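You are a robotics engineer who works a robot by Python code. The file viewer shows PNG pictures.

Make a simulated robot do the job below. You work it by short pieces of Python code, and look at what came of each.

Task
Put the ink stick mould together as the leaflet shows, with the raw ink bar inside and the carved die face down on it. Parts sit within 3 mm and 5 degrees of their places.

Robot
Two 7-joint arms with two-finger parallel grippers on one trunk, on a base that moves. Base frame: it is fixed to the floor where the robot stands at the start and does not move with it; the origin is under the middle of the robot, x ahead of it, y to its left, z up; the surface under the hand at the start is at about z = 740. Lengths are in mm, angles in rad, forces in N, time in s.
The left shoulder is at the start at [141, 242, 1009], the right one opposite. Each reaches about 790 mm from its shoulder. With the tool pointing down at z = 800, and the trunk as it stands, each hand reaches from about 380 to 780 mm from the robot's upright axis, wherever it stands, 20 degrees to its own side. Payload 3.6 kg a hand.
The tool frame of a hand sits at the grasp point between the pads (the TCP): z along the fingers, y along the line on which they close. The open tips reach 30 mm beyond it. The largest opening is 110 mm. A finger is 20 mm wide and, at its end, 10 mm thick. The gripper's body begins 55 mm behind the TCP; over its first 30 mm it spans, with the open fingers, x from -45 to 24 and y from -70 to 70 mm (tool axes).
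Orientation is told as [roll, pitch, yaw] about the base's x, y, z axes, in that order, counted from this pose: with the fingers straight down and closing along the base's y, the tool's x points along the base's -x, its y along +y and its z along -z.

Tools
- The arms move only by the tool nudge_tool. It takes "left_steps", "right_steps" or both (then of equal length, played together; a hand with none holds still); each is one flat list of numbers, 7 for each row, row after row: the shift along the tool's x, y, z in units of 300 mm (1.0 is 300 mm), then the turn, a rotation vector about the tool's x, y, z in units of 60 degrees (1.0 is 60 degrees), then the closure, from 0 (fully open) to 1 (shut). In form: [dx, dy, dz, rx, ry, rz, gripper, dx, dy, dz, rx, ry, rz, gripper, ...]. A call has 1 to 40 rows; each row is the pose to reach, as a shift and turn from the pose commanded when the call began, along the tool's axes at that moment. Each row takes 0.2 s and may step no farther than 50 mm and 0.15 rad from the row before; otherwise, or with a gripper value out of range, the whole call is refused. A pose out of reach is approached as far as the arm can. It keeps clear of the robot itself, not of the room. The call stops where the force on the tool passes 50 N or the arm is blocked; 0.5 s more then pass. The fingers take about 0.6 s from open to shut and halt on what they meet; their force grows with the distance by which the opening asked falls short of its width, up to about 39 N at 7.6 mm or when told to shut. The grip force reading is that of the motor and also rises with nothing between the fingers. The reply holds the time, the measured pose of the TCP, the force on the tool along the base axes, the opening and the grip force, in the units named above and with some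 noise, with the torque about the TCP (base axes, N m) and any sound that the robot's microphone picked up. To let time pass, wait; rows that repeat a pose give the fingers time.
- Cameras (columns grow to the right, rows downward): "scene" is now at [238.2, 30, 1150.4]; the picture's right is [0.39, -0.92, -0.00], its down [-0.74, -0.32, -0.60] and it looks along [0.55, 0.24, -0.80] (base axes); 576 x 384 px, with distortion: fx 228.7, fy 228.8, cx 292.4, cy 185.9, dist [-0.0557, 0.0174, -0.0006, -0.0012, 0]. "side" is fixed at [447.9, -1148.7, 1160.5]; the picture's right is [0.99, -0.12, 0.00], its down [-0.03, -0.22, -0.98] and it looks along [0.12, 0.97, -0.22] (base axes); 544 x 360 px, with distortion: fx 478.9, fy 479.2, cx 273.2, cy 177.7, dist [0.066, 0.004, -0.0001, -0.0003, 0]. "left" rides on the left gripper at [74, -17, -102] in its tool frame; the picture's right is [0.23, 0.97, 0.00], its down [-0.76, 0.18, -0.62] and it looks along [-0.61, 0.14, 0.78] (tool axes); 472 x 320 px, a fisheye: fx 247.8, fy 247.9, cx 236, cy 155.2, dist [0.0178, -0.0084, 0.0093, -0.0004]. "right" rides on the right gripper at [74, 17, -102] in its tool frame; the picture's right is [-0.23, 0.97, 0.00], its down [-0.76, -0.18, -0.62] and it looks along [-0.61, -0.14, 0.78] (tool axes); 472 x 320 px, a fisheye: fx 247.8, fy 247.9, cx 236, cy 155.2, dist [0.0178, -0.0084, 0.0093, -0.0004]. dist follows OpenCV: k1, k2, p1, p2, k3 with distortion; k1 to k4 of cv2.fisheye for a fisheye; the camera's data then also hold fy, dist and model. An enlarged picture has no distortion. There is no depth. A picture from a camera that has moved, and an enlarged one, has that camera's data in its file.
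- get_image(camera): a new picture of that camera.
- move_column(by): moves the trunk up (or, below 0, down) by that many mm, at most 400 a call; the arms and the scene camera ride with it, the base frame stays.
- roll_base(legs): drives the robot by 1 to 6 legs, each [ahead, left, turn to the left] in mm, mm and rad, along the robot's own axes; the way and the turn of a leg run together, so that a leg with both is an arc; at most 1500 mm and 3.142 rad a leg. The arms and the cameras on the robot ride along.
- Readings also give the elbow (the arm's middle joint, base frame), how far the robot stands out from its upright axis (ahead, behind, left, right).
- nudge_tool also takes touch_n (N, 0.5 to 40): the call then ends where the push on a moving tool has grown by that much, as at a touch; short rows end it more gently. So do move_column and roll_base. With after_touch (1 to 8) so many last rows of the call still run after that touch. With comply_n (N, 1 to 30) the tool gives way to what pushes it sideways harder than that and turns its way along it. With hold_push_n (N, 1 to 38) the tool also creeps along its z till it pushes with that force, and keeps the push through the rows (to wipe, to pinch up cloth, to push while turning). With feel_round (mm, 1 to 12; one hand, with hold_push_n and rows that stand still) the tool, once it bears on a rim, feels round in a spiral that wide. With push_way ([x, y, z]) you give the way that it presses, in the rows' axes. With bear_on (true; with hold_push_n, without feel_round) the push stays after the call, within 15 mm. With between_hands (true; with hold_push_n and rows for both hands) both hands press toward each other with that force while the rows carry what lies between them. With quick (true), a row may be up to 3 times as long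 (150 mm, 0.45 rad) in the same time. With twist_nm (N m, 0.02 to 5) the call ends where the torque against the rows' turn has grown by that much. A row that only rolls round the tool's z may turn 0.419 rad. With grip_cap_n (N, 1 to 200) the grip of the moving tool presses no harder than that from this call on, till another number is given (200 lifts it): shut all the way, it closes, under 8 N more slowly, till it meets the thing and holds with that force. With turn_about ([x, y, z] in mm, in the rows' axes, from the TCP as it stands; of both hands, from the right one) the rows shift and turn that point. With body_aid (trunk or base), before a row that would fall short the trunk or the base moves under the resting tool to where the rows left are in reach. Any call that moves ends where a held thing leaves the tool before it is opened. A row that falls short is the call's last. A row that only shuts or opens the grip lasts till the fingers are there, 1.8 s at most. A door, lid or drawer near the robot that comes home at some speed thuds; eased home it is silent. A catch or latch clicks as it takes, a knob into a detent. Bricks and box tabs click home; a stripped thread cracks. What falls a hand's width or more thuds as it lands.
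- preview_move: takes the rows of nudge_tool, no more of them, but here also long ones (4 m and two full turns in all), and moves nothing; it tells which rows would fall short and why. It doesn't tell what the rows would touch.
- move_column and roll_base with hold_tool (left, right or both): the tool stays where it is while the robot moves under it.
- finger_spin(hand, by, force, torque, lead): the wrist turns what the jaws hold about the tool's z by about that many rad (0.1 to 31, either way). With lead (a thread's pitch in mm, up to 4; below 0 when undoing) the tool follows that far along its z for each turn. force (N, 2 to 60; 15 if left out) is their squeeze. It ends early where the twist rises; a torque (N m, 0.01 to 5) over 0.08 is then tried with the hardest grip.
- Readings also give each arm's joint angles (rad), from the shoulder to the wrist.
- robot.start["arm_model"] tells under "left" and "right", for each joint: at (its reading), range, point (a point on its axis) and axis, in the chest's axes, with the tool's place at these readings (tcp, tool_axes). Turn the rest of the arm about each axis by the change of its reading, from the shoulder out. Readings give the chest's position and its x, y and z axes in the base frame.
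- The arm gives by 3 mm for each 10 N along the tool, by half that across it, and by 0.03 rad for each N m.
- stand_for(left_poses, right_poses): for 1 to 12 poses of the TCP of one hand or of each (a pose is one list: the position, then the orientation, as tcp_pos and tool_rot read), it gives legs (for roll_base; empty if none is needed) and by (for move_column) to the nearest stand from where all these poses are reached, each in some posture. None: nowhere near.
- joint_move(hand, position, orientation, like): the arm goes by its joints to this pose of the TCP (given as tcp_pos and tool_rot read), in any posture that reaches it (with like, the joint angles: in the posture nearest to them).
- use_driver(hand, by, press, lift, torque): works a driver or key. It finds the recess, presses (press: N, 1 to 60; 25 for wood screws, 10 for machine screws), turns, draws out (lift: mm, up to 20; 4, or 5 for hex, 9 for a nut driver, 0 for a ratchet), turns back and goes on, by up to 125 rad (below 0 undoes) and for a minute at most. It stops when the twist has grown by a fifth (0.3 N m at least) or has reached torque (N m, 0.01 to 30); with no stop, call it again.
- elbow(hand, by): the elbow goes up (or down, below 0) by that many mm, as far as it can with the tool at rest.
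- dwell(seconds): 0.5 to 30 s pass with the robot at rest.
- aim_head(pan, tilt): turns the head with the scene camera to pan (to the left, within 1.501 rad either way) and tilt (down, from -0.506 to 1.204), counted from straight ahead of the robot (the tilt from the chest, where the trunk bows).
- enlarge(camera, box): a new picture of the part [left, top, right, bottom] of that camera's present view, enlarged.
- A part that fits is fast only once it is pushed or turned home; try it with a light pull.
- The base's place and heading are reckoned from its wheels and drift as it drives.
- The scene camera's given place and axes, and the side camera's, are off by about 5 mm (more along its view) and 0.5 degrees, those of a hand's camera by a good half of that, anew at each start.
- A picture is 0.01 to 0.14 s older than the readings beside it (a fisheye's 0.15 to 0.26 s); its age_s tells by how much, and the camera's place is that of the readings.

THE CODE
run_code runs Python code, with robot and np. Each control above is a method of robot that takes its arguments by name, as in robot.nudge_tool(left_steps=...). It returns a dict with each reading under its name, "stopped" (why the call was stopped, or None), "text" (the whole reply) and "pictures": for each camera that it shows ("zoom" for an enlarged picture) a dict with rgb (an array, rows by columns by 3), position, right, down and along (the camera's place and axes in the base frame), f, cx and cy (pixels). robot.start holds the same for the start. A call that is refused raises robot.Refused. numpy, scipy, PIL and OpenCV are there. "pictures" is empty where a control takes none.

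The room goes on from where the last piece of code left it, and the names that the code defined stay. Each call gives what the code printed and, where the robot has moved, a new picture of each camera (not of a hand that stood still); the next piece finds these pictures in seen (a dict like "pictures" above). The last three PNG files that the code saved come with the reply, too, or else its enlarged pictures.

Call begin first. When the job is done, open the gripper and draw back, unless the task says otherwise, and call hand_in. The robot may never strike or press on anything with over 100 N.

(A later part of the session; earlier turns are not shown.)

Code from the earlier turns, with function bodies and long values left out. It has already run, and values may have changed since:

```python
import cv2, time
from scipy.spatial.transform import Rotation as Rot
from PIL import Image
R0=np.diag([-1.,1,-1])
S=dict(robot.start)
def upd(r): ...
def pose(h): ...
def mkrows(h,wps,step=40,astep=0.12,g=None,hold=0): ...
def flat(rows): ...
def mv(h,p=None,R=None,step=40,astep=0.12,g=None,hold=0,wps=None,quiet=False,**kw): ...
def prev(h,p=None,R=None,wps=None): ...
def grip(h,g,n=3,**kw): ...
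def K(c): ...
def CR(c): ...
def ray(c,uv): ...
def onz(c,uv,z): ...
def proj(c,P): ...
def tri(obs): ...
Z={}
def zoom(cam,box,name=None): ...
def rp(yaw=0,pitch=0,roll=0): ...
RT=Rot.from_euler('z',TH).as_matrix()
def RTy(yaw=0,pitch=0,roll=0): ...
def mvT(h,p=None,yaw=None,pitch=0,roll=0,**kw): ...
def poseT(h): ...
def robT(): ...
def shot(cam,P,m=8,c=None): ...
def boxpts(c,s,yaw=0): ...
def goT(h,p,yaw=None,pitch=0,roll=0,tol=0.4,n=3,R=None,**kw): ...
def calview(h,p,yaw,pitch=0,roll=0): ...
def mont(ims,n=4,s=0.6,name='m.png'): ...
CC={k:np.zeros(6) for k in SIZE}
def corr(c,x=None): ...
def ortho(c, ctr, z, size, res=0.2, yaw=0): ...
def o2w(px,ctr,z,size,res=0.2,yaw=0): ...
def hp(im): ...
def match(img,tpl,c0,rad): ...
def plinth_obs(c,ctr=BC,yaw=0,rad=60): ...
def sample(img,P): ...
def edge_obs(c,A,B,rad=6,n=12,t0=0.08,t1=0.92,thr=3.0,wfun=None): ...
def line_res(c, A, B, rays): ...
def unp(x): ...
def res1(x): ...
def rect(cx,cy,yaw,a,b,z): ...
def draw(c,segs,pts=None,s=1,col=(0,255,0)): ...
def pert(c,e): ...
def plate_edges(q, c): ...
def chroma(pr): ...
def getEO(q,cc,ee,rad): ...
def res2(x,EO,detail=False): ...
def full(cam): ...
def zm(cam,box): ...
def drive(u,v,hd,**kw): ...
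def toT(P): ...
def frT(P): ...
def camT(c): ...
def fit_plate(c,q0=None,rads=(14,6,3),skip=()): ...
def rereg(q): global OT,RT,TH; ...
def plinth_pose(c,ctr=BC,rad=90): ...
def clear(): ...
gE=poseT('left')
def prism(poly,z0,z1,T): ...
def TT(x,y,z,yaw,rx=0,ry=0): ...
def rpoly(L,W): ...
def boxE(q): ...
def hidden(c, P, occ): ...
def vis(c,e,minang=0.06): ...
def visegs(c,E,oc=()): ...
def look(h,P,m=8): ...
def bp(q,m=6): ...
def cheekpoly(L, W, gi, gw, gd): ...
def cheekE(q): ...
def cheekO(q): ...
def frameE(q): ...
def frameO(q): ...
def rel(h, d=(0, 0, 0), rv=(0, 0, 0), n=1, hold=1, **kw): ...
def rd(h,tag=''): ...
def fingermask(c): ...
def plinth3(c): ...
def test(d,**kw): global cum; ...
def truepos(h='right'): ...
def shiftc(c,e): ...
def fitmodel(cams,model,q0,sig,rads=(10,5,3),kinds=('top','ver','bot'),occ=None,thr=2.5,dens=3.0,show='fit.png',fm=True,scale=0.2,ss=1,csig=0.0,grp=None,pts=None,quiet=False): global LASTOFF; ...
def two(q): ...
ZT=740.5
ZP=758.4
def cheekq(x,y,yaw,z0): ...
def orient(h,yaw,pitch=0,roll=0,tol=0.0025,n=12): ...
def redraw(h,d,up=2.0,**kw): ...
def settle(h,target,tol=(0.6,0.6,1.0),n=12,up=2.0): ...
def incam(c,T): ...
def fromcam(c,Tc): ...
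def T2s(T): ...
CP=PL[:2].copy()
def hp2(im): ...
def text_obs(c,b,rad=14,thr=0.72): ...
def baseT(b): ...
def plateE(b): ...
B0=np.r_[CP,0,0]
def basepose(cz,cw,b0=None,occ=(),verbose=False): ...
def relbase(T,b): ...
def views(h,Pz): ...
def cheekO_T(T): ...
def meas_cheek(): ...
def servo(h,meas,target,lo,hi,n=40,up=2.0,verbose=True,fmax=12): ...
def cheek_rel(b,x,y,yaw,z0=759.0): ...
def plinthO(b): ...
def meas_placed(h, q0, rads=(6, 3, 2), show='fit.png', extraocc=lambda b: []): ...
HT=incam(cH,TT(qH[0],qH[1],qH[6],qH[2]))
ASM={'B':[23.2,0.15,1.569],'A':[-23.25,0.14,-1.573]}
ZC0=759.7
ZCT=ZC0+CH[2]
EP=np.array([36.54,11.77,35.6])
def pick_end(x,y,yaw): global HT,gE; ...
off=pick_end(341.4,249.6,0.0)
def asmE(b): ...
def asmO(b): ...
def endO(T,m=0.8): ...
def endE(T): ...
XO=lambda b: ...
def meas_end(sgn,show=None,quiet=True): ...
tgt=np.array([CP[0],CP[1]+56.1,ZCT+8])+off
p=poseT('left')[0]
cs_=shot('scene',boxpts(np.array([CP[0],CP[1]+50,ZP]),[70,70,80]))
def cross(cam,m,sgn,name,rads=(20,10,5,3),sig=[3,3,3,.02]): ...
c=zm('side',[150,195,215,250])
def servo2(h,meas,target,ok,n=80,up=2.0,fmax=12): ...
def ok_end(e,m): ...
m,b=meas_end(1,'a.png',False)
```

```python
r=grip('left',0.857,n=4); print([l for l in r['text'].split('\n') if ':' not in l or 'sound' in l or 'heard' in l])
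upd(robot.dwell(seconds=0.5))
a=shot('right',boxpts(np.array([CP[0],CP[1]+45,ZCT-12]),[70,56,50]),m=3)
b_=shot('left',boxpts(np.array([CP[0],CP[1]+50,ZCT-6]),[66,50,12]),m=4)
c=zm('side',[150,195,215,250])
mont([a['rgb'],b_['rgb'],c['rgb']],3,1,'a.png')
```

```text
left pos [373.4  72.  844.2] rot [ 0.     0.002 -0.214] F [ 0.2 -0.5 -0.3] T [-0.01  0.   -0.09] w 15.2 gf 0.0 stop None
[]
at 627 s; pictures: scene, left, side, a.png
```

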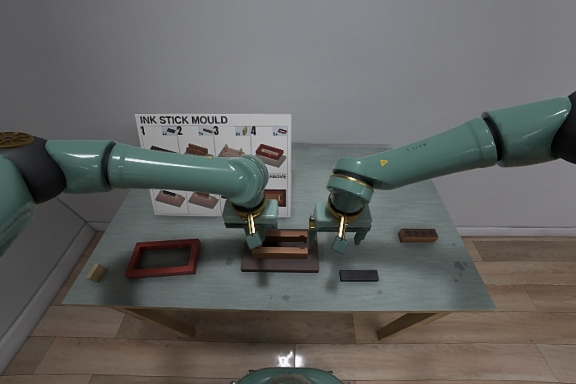

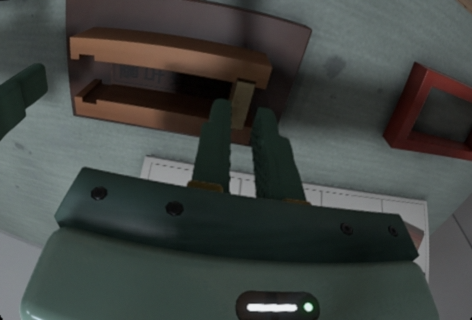

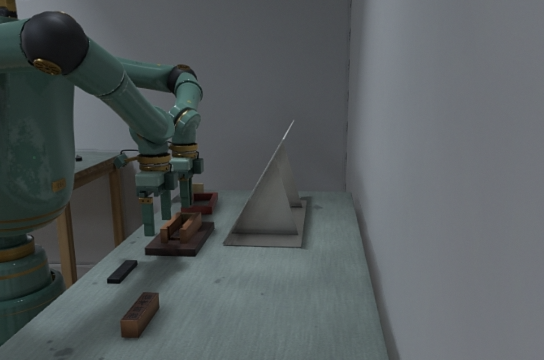

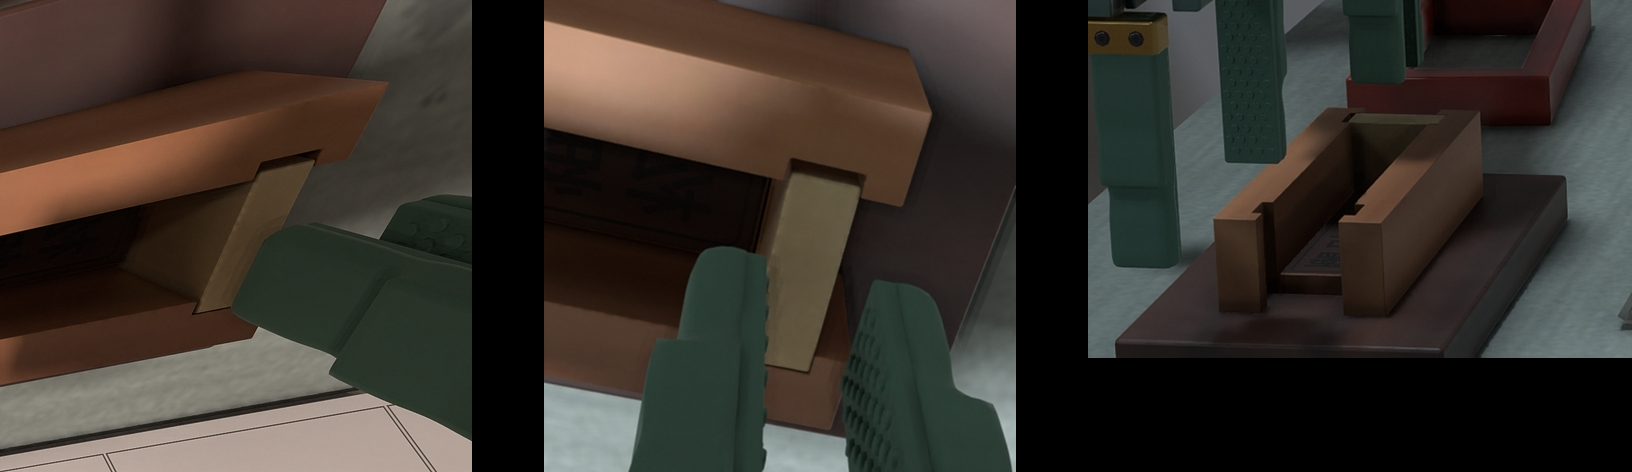

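```python
rel('left',(0,0,40),n=2)
goT('right',[335,-200,900],0.0,n=0)
goT('left',[280,420,900],0,n=0)
goT('left',[262,565,870],0,n=0)
def endq(b,x,y,yaw): R,p=baseT(b); return (R@TT(x,y,ZC0,yaw)[0],R@[x,y,ZC0]+p)
q,b,cz=meas_placed('scene',[ASM['B'],ASM['A']],show='b.png',extraocc=lambda b:endO(endq(b,0.5,56.1,0),0))
c=look('left',boxpts(np.array([262,565,ZT]),[80,80,40])); Image.fromarray(c['rgb']).save('a.png'); Z['e3']=c
```

```text
right T [ 335.23  -202.164  902.7  ] [-0.001 -0.001  0.002] F [-0.2  0.1  0.5] w 99.4 it 0 None []
left T [278.993 417.834 899.2  ] [0.    0.002 0.001] F [ 0.4  0.  -0.3] w 15.2 it 0 None []
left T [261.51  568.476 869.1  ] [-0.    -0.007  0.   ] F [ 0.5 -0.3  0.7] w 15.2 it 0 None []
base [347.613  91.84   -0.497  -0.   ] patches 10 edges [(0, 40), (3, 40), (6, 40)] sd [0.085 0.022 0.156 0.001] med 0.14
fit [ 23.85    0.138   1.564 -22.918   0.12   -1.572 759.741] 
 sd [0.065 0.023 0.001 0.058 0.035 0.001 0.112] n 322 med 0.41 cam []
at 634 s; pictures: scene, right, left, side, b.png, a.png
```

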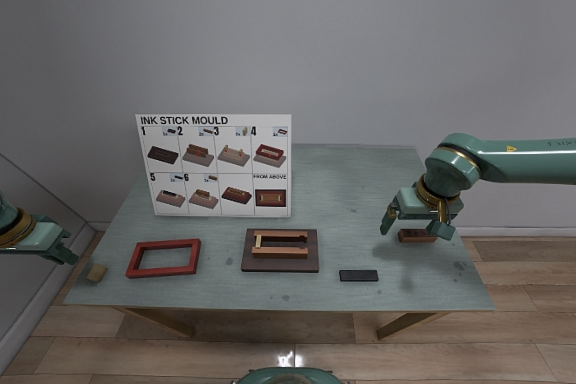

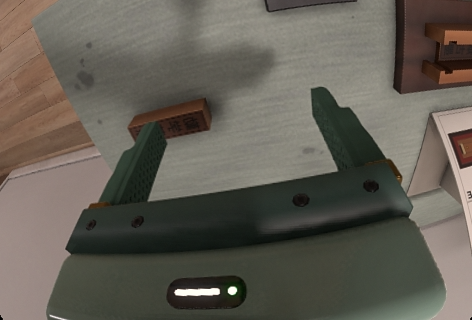

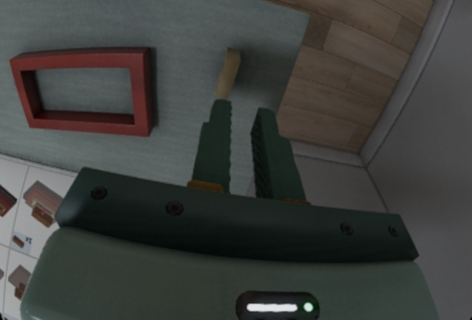

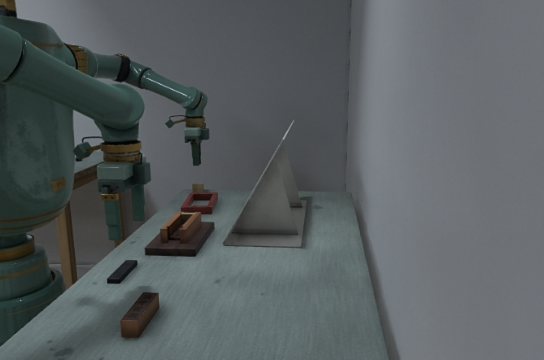

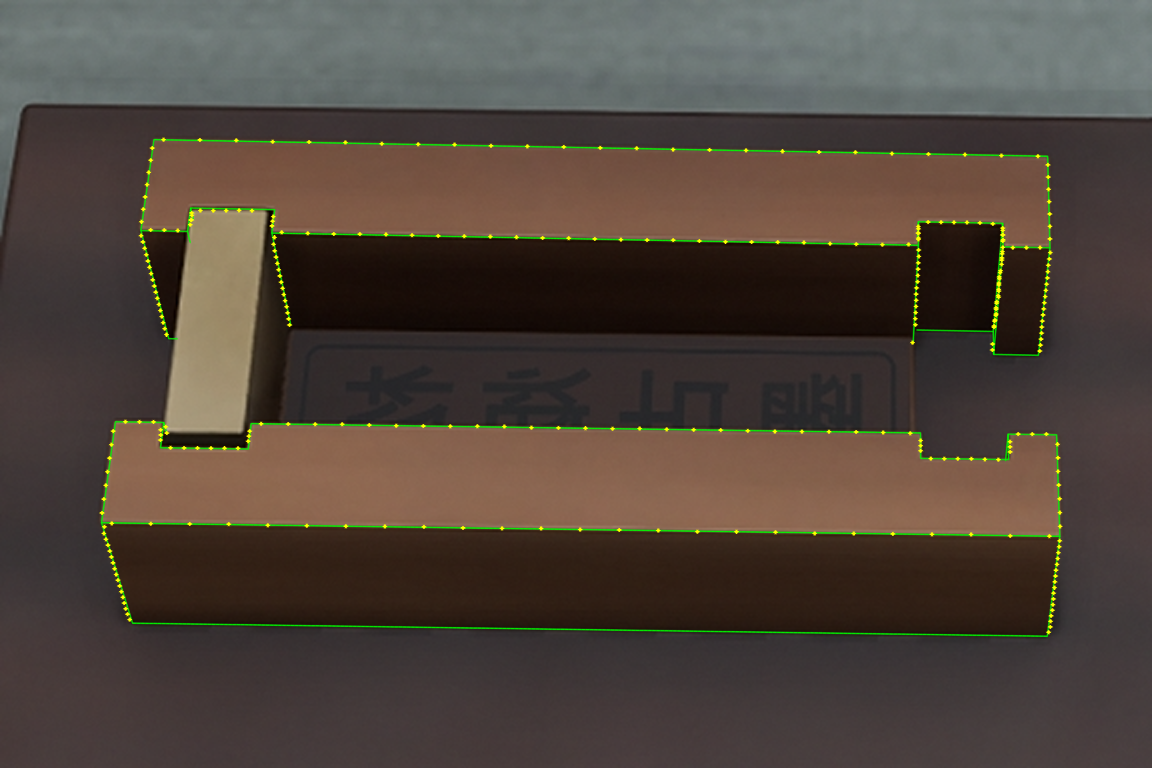

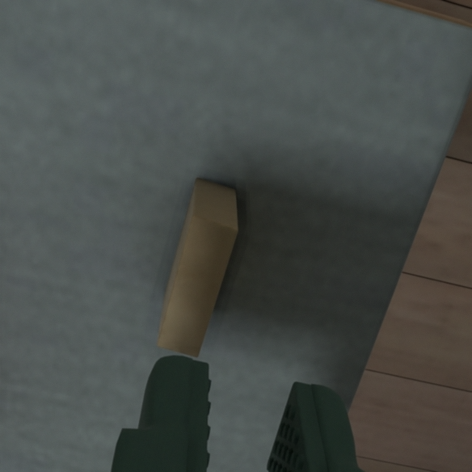

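```python
ASM={'B':[23.55,0.14,1.564],'A':[-23.35,0.12,-1.571]}
Q=onz(Z['e3'],[(190,215),(238,231),(198,357),(158,347)],776); d=(Q[2]+Q[3]-Q[0]-Q[1])/2; print(Q.mean(0),np.arctan2(d[1],d[0]),np.linalg.norm(d))
def settle(h,target,tol=(0.9,0.9,1.2),n=14,up=2.0):
    cum=np.zeros(3); smp=[]
    for i in range(n):
        e=np.array(target)-poseT(h)[0]
        if (np.abs(e)<=np.array(tol)*(1+0.08*i)).all(): break
        smp.append(e+cum); d=np.mean(smp,0)-cum; redraw(h,d,up); cum=cum+d
    print('settle',i,poseT(h)[0])
off=pick_end(Q.mean(0)[0],Q.mean(0)[1],float(np.arctan2(d[1],d[0]))); print(off,gE)
rel('left',(0,0,85),n=4)
goT('left',[300,330,885],0,n=0)
goT('left',[347,36,875],0,n=0); orient('left',-0.002)
c=full('left'); T=fromcam(c,HT); print(T2s(T))
XO=lambda b:endO(endq(b,1.2,56.4,0),0)
rel('left',np.array([CP[0],CP[1]-55.85,ZCT+7])-T[1],n=4,touch_n=3); print(S['stopped'])
m,b=meas_end(-1,'a.png',False); print(m,b)
```

```text
[265.699 558.031 776.   ] -0.0592689298956244 36.40832167467805
left pos [382.2 498.6 870.6] rot [ 0.001 -0.007 -0.213] F [-0.3  0.7 -0.7] T [ 0.   -0.04 -0.02] w 35.6 gf 0.1 stop None
left T [267.273 556.634 829.2  ] [ 0.001  0.004 -0.064] F [0.8 0.4 0.2] w 35.6 it 0 None []
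orient 3 [ 0.002 -0.001 -0.06 ]
fit [265.266 558.868  -0.075  36.54   11.77   35.6   740.083] 
 sd [0.127 0.039 0.002 0.    0.    0.    0.291] n 104 med 0.24 cam []
settle 4 [264.904 558.573 789.4  ]
left pos [382.8 488.8 789. ] rot [ 0.     0.003 -0.276] F [ 0.1 -0.1 -0.5] T [ 0.01 -0.01  0.  ] w 11.1 gf 14.4 stop None
fit [265.244 559.311  -0.017  36.54   11.77   35.6   740.178] 
 sd [0.143 0.044 0.002 0.    0.    0.    0.251] n 115 med 0.35 cam []
[-0.09  -0.478 48.822] (array([265.155, 558.832, 789.   ]), array([-0.   ,  0.003, -0.061]))
left T [300.868 330.9   882.   ] [-0.004 -0.003  0.005] F [-0.1  0.1  0.2] w 11.1 it 0 None []
left T [342.052  33.943 877.8  ] [ 0.001  0.002 -0.004] F [-0.2  0.2 -0.1] w 11.1 it 0 None []
orient 0 [ 0.001  0.002 -0.004]
[343.655  33.181 828.029   0.005  -0.002   0.04 ]
None
fit [346.69   91.284   1.906   0.   ] 
 sd [0.04  0.068 0.1   0.   ] n 221 med 0.51 cam []
[  0.945 -54.354 802.292   0.003  -0.002   0.037] [346.69   91.284   1.906   0.   ]
at 654 s; pictures: scene, left, side, fit.png, a.png
```

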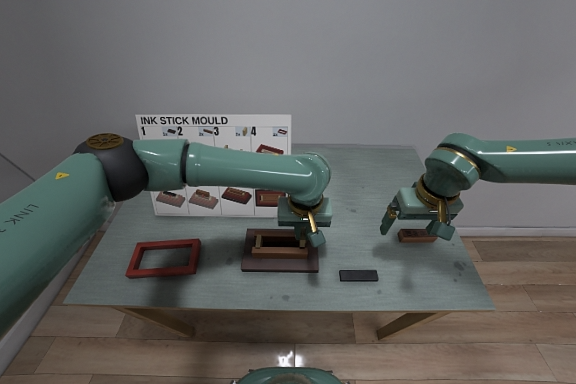

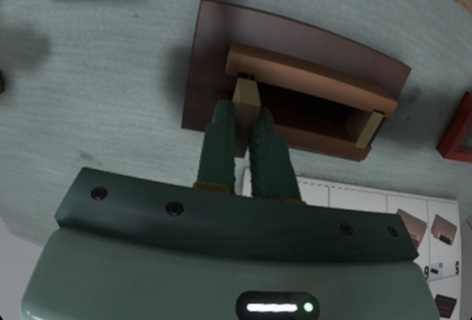

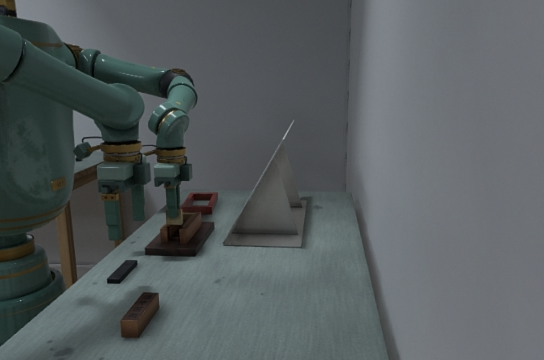

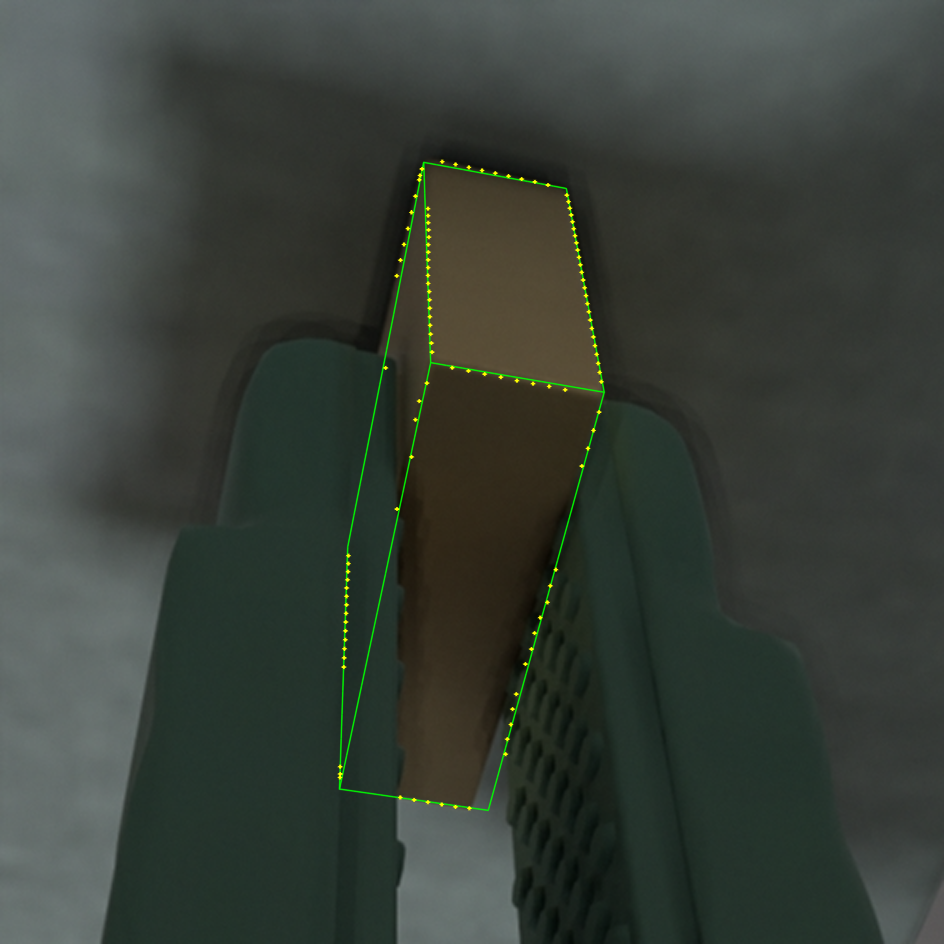

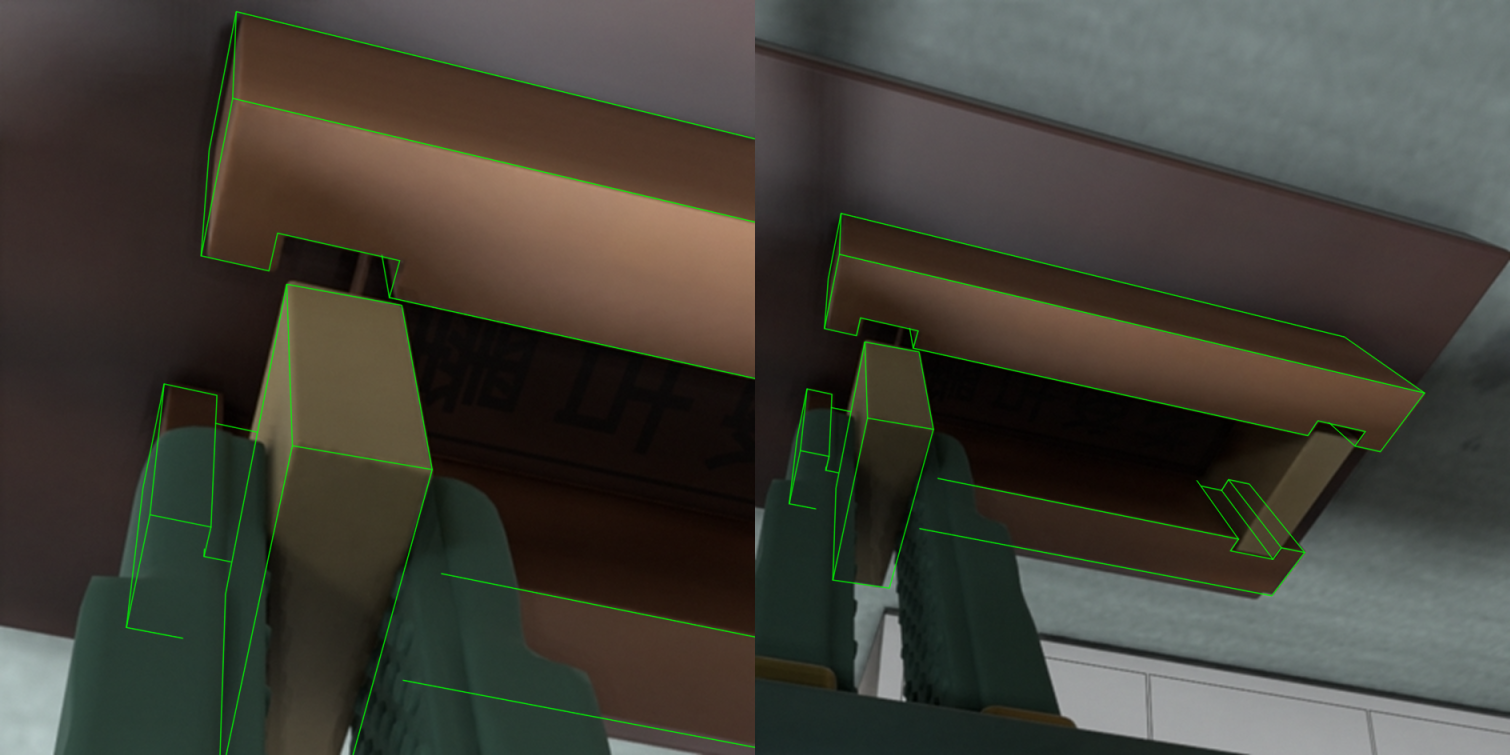

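```python
TOOLCAM={}
def toolT(c):
    # tool frame (table axes) from a corrected hand camera, through the nominal mount
    h=c['cam']; s=1 if h=='right' else -1
    x=CC[h]; M=Rot.from_rotvec(x[3:]).as_matrix().T@CR(c); p=c['position']-x[:3]@M
    if h not in TOOLCAM:
        pt,Rt=pose(h); pt=toT(pt); Rt=RT.T@Rt; TOOLCAM[h]=(M@Rt,M@(pt-p))
    A,t=TOOLCAM[h]; return (M.T@A,M.T@t+p)
def fingO(c,m=1.0):
    R,p=toolT(c); w=S[c['cam']+'_gripper_width']/2; O=[]
    for s in(1,-1):
        for t,z0,z1 in((10.5,8,30.5),(15,-55,12)):
            y=sorted([s*(w-0.3),s*(w+t+m)]); O.append((R,p,[-10-m,y[0],z0],[10+m,y[1],z1+m]))
    O.append((R,p,[-45,-62,-100],[25,62,-54]))
    return O
upd(robot.dwell(seconds=0.5))
for h in('left','right'): toolT(full(h))
c=full('left'); Tt=toolT(c); print(T2s((Tt[0]@R0,Tt[1])))
T=fromcam(c,HT); s0=T2s(T); ts=T2s((Tt[0]@R0,Tt[1]))
cz=shot('left',boxpts(T[1],[46,22,38]),c=c)
q=fitmodel([cz],lambda q:endE(TT(*q[:3],q[5],q[3],q[4])),np.r_[s0[:3],ts[3]+.001,ts[4]-.002,ts[5]-0.002],[2,1,1,.002,.004,.003],rads=(12,6,3),occ=lambda q:fingO(cz),dens=1.2,ss=2,show='a.png')
HT=incam(cz,TT(*q[:3],q[5],q[3],q[4]))
def meas_end(sgn,show=None,quiet=True):
    upd(robot.dwell(seconds=0.5)); c=full('left')
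    cz=shot('left',boxpts(np.array([CP[0],CP[1]+sgn*50,ZCT-6]),[66,50,12]),c=c,m=4)
    cw=shot('left',boxpts(np.r_[CP,ZCT-10],[70,146,12]),c=c,m=4)
    T=fromcam(cz,HT); fo=fingO(cz)
    b=fitmodel([cz,cw],asmE,B0,[2,2,1,.01],rads=(16,10,6,4,3),kinds=('top',),occ=lambda b:asmO(b)+endO(T)+XO(b)+fo,dens=1.3,show=show and 'fit.png',quiet=quiet,ss=2)
    if show:
        mont([draw(x,visegs(x,asmE(b)+endE(T),asmO(b)+endO(T,0)+fo),s=2) for x in(cz,cw)],2,0.8,show)
    return relbase(T,b),b
m,b=meas_end(-1,'b.png',False); print(m,b)
```

```text
[347.059  35.857 852.9     0.001   0.     -0.004]
fit [347.633  36.246 804.12    0.      0.005  -0.007] 
 sd [0.146 0.077 0.315 0.002 0.002 0.002] n 89 med 0.34 cam []
fit [346.805  91.483   1.656   0.   ] 
 sd [0.041 0.075 0.104 0.   ] n 213 med 0.48 cam []
[  0.754 -55.233 802.464   0.001   0.005  -0.009] [346.805  91.483   1.656   0.   ]
at 655 s; pictures: scene, side, a.png, fit.png, b.png
```

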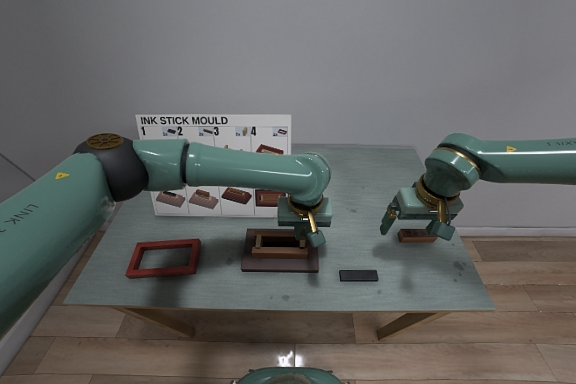

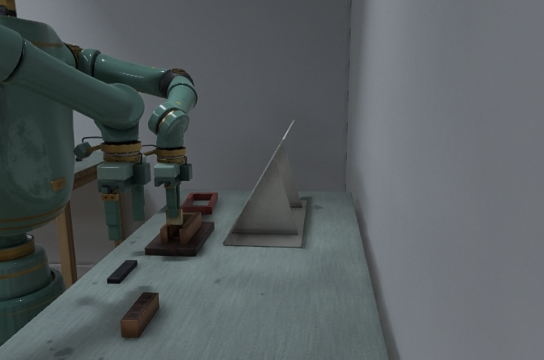

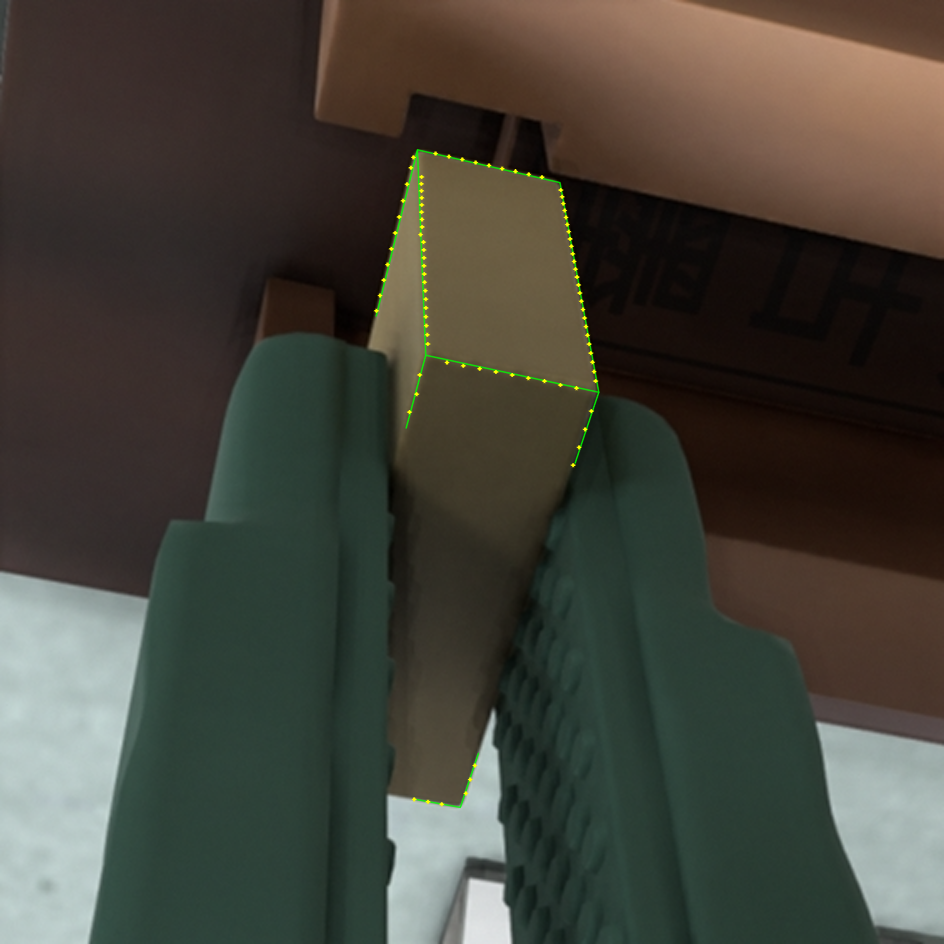

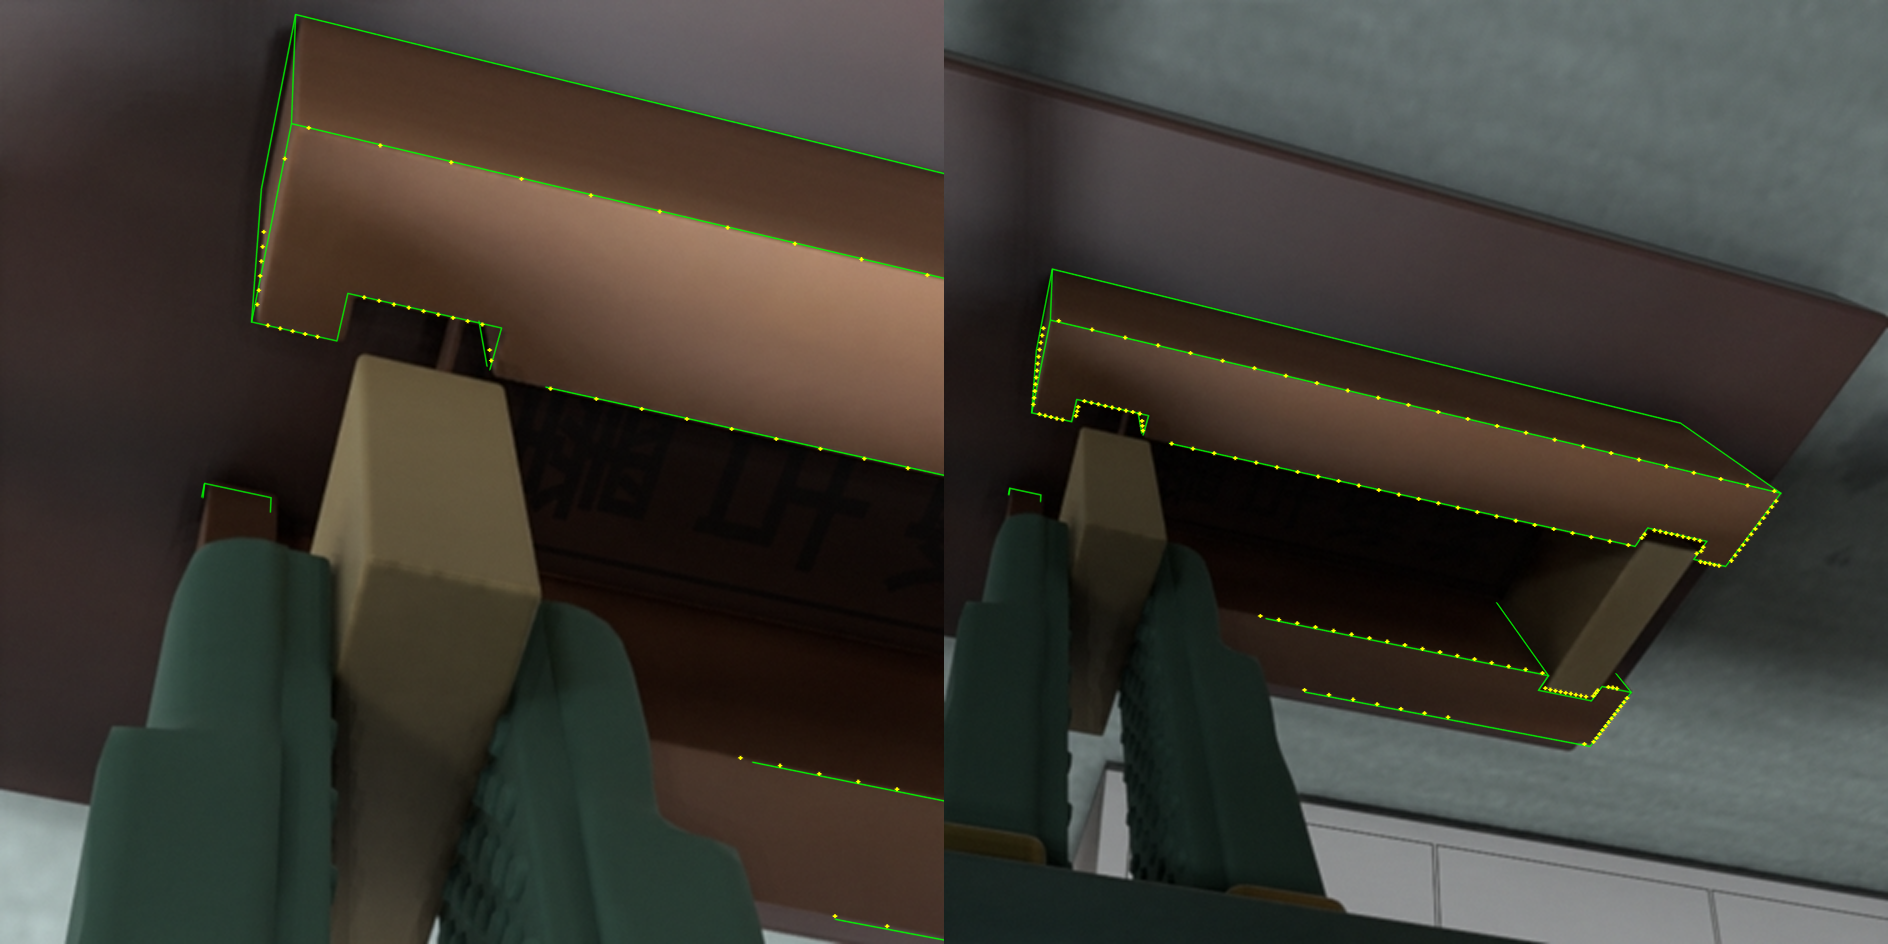

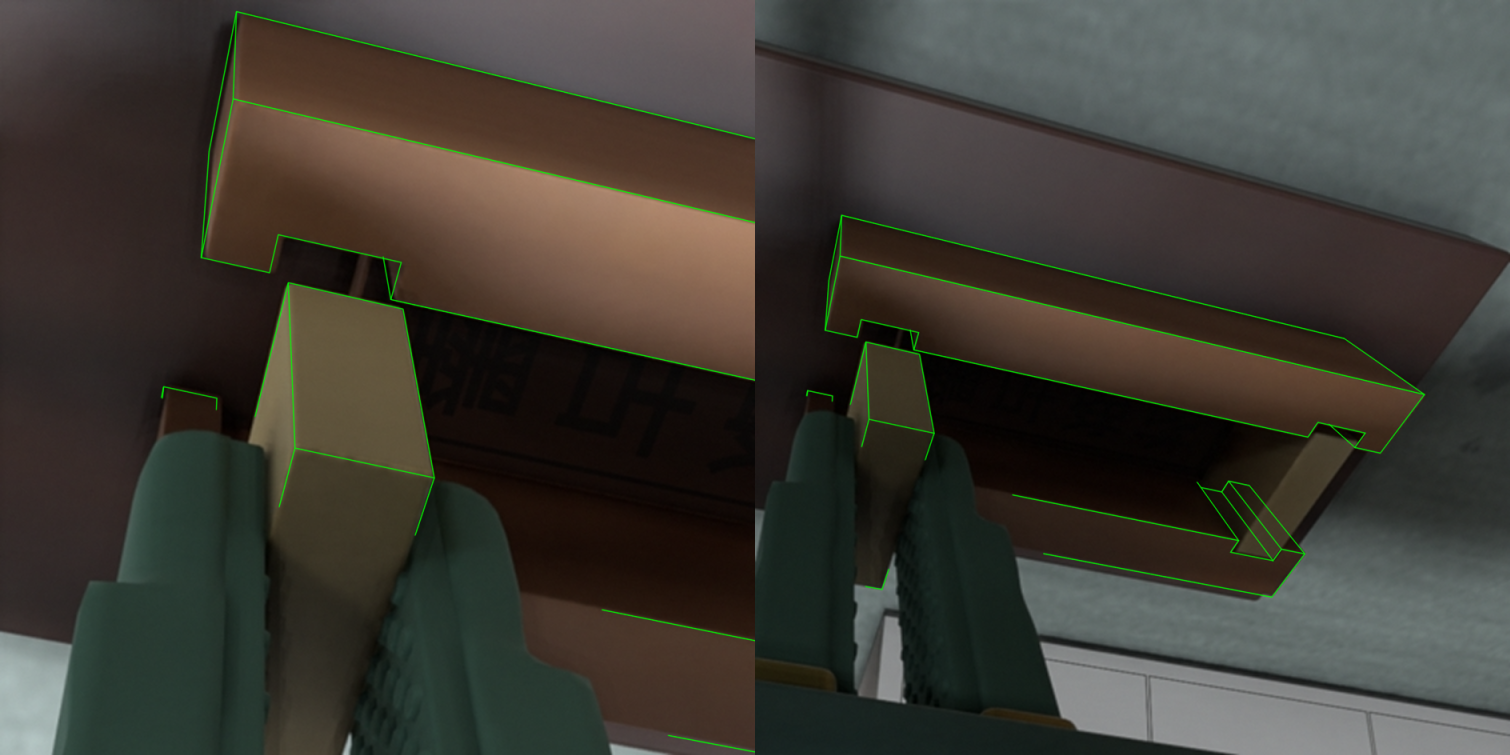

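```python
def meas_end(sgn,show=None,quiet=True):
    upd(robot.dwell(seconds=0.5)); c=full('left')
    cz=shot('left',boxpts(np.array([CP[0]-16,CP[1]+sgn*56,ZCT-2]),[34,34,4]),c=c,m=4)
    cw=shot('left',boxpts(np.r_[CP,ZCT-10],[70,146,12]),c=c,m=4)
    T=fromcam(cz,HT); fo=fingO(cz); oc=lambda b:asmO(b)+endO(T)+XO(b)+fo
    b=fitmodel([cw],asmE,B0,[2,2,1,.01],rads=(10,6,3),kinds=('top','ver'),occ=oc,dens=1.3,show=None,quiet=quiet)
    b=fitmodel([cz],asmE,b,[1,1,0,0],rads=(10,6,4),kinds=('top','ver','bot'),occ=oc,dens=0.7,show=show and 'fit.png',quiet=quiet,ss=2,thr=1.5)
    if show:
        mont([draw(x,visegs(x,asmE(b)+endE(T),asmO(b)+endO(T,0)+fo),s=2) for x in(cz,cw)],2,0.8,show)
    return relbase(T,b),b
goT('right',[335,-150,850],0.0,n=0)
orient('left',0.001,tol=0.002)
m,b=meas_end(-1); rel('left',[-m[0],-55.85-m[1],ZCT+3.5-m[2]],n=2)
m,b=meas_end(-1,'b.png',False); print(m,b)
print(cross('right',m,-1,'a.png'))
```

```text
right T [ 335.372 -150.849  850.4  ] [-0.002  0.     0.002] F [-0.6 -0.3 -0.7] w 99.4 it 0 None []
orient 11 [-0.001 -0.001 -0.001]
fit [347.288  91.646   1.683   0.003] 
 sd [0.038 0.061 0.089 0.   ] n 226 med 0.53 cam []
fit [347.363  91.58    1.683   0.003] 
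 sd [0.033 0.056 0.    0.   ] n 69 med 0.17 cam []
[  0.147 -54.749 797.8    -0.003   0.002  -0.008] [347.363  91.58    1.683   0.003]
fit [346.557  91.946   0.837   0.001] 
 sd [0.149 0.164 0.194 0.001] n 191 med 0.29 cam []
fit [  0.085 -55.131 798.159] 
 sd [0.081 0.161 0.17 ] n 103 med 0.28 cam []
[  0.085 -55.131 798.159]
at 668 s; pictures: scene, right, left, side, fit.png, b.png, a.png
```

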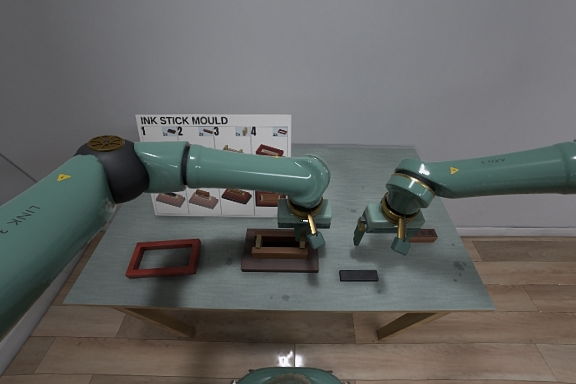

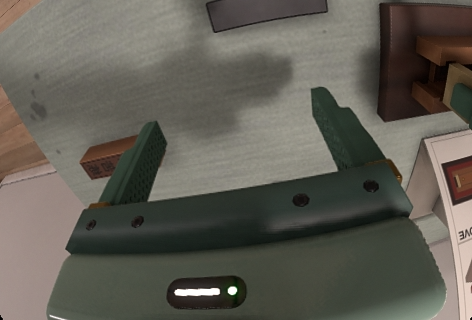

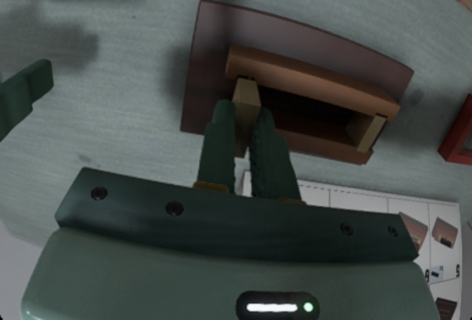

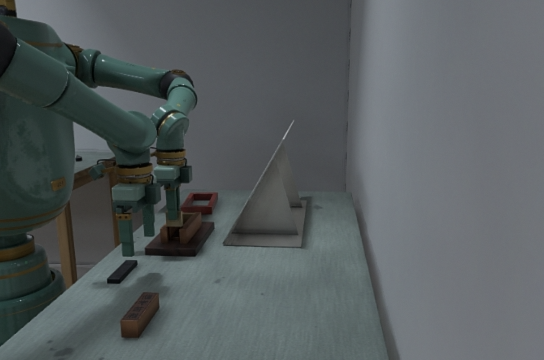

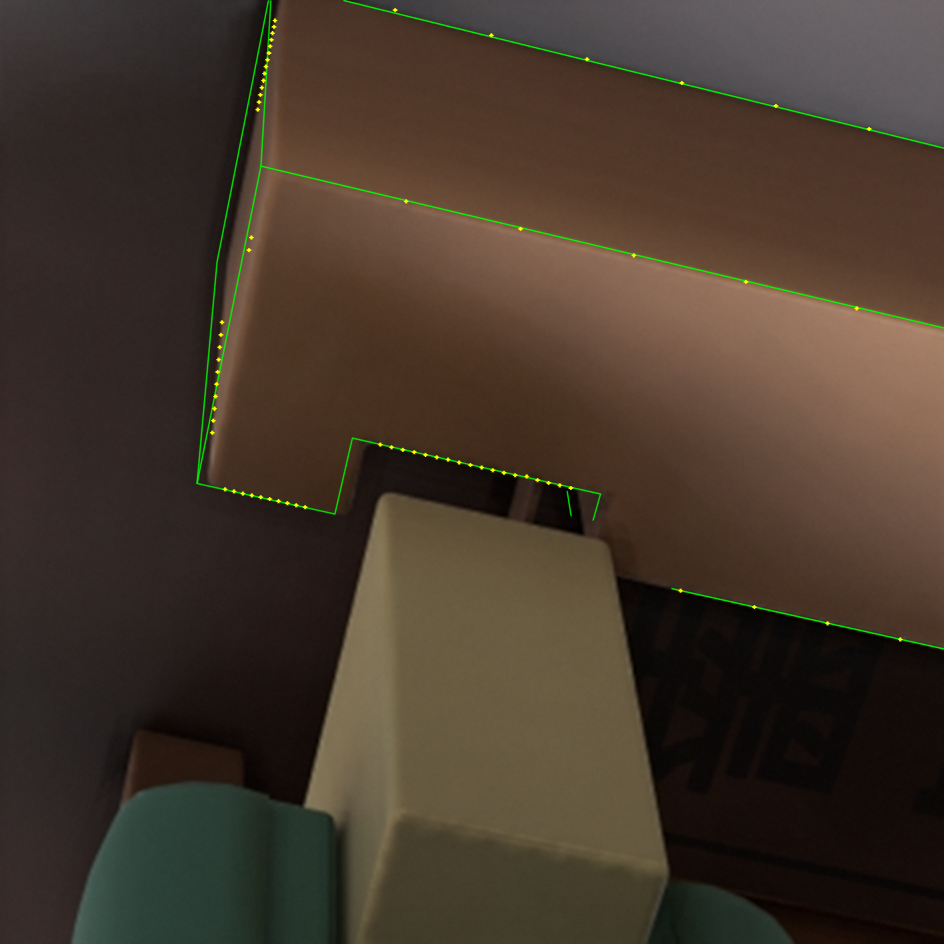

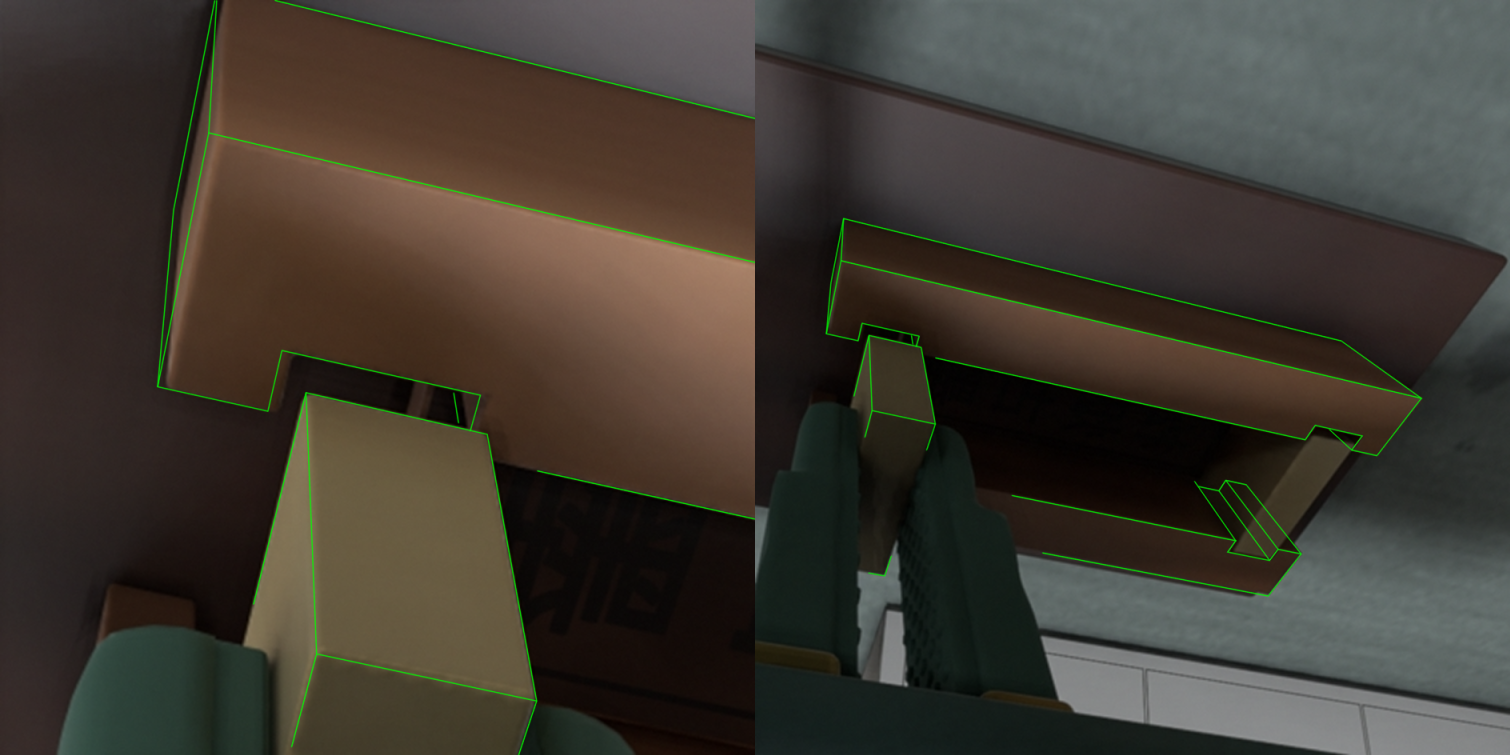

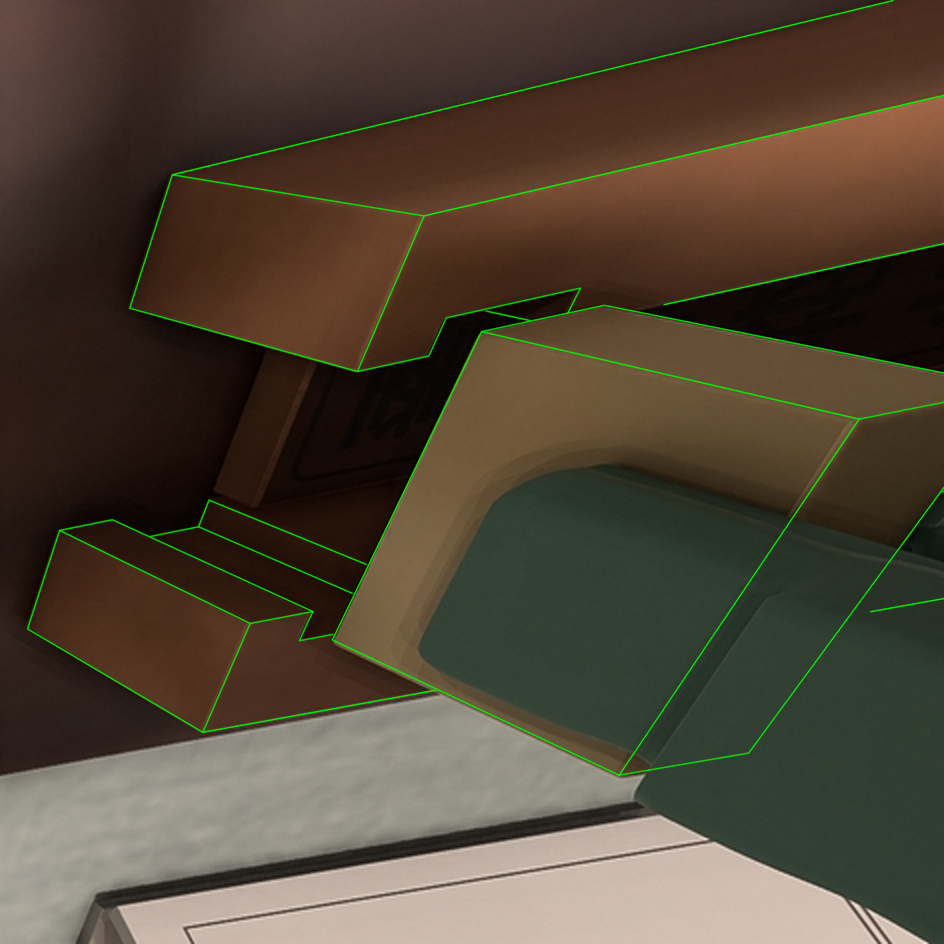

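```python
def grooveE(b,sgn):
    R,p=baseT(b); out=[]
    for e in cheekE(cheek_rel(b,*ASM['A'],ZC0)):
        a,c=(e[0]-p)@R,(e[1]-p)@R
        if e[4]=='top' and min(a[0],c[0])>-25 and max(sgn*a[1],sgn*c[1])>45: out.append(e)
    return out
def meas_end(sgn,show=None,quiet=True):
    upd(robot.dwell(seconds=0.5)); c=full('left')
    cz=shot('left',boxpts(np.array([CP[0]-16,CP[1]+sgn*56,ZCT-2]),[34,34,4]),c=c,m=4)
    cw=shot('left',boxpts(np.r_[CP,ZCT-10],[70,146,12]),c=c,m=4)
    T=fromcam(cz,HT); fo=fingO(cz); oc=lambda b:asmO(b)+endO(T,0.3)+XO(b)+fo
    b=fitmodel([cw],asmE,B0,[2,2,1,.01],rads=(10,6,3),kinds=('top','ver'),occ=oc,dens=1.3,show=None,quiet=quiet)
    b=fitmodel([cz],lambda b:grooveE(b,sgn),b+[0,0.6,0,0],[1,1,0,0],rads=(9,6,4),kinds=('top',),occ=oc,dens=0.5,show=show and 'fit.png',quiet=quiet,ss=2,thr=1.5)
    return relbase(T,b),b
orient('left',0.003,tol=0.003)
m,b=meas_end(-1,'b.png',False); print(m,b)
def cross_scene(m,sgn,name):
    c=look('scene',boxpts(np.array([CP[0],CP[1]+sgn*30,ZCT-12]),[70,90,30]),m=2)
    def Tw(b,mm): R,p=baseT(b); T=TT(mm[0],mm[1],mm[2],mm[5],mm[3],mm[4]); return (R@T[0],R@T[1]+p)
    b=fitmodel([c],lambda b:cheekE(cheek_rel(b,*ASM['A'],ZC0)),B0,[2,2,.5,.003],rads=(8,5,3),occ=lambda b:asmO(b),dens=1.0,show=None,kinds=('top','ver'))
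    Image.fromarray(draw(c,visegs(c,asmE(b)+endE(Tw(b,m)),asmO(b)+endO(Tw(b,m),0)),s=2)).save(name)
    return c
c=cross_scene(m,-1,'a.png'); Image.fromarray(cv2.resize(c['rgb'],None,fx=2,fy=2,interpolation=cv2.INTER_CUBIC)).save('b.png')
```

```text
orient 1 [-0.001 -0.001  0.003]
fit [346.826  91.238   1.696   0.001] 
 sd [0.038 0.061 0.089 0.   ] n 226 med 0.52 cam []
fit [346.92   91.844   1.696   0.001] 
 sd [0.032 0.066 0.    0.   ] n 55 med 0.07 cam []
[  0.346 -55.858 798.111  -0.002   0.003  -0.004] [346.92   91.844   1.696   0.001]
fit [347.929  91.517   0.139  -0.001] 
 sd [0.228 0.052 0.48  0.001] n 95 med 0.22 cam []
at 670 s; pictures: scene, side, fit.png, a.png, b.png
```

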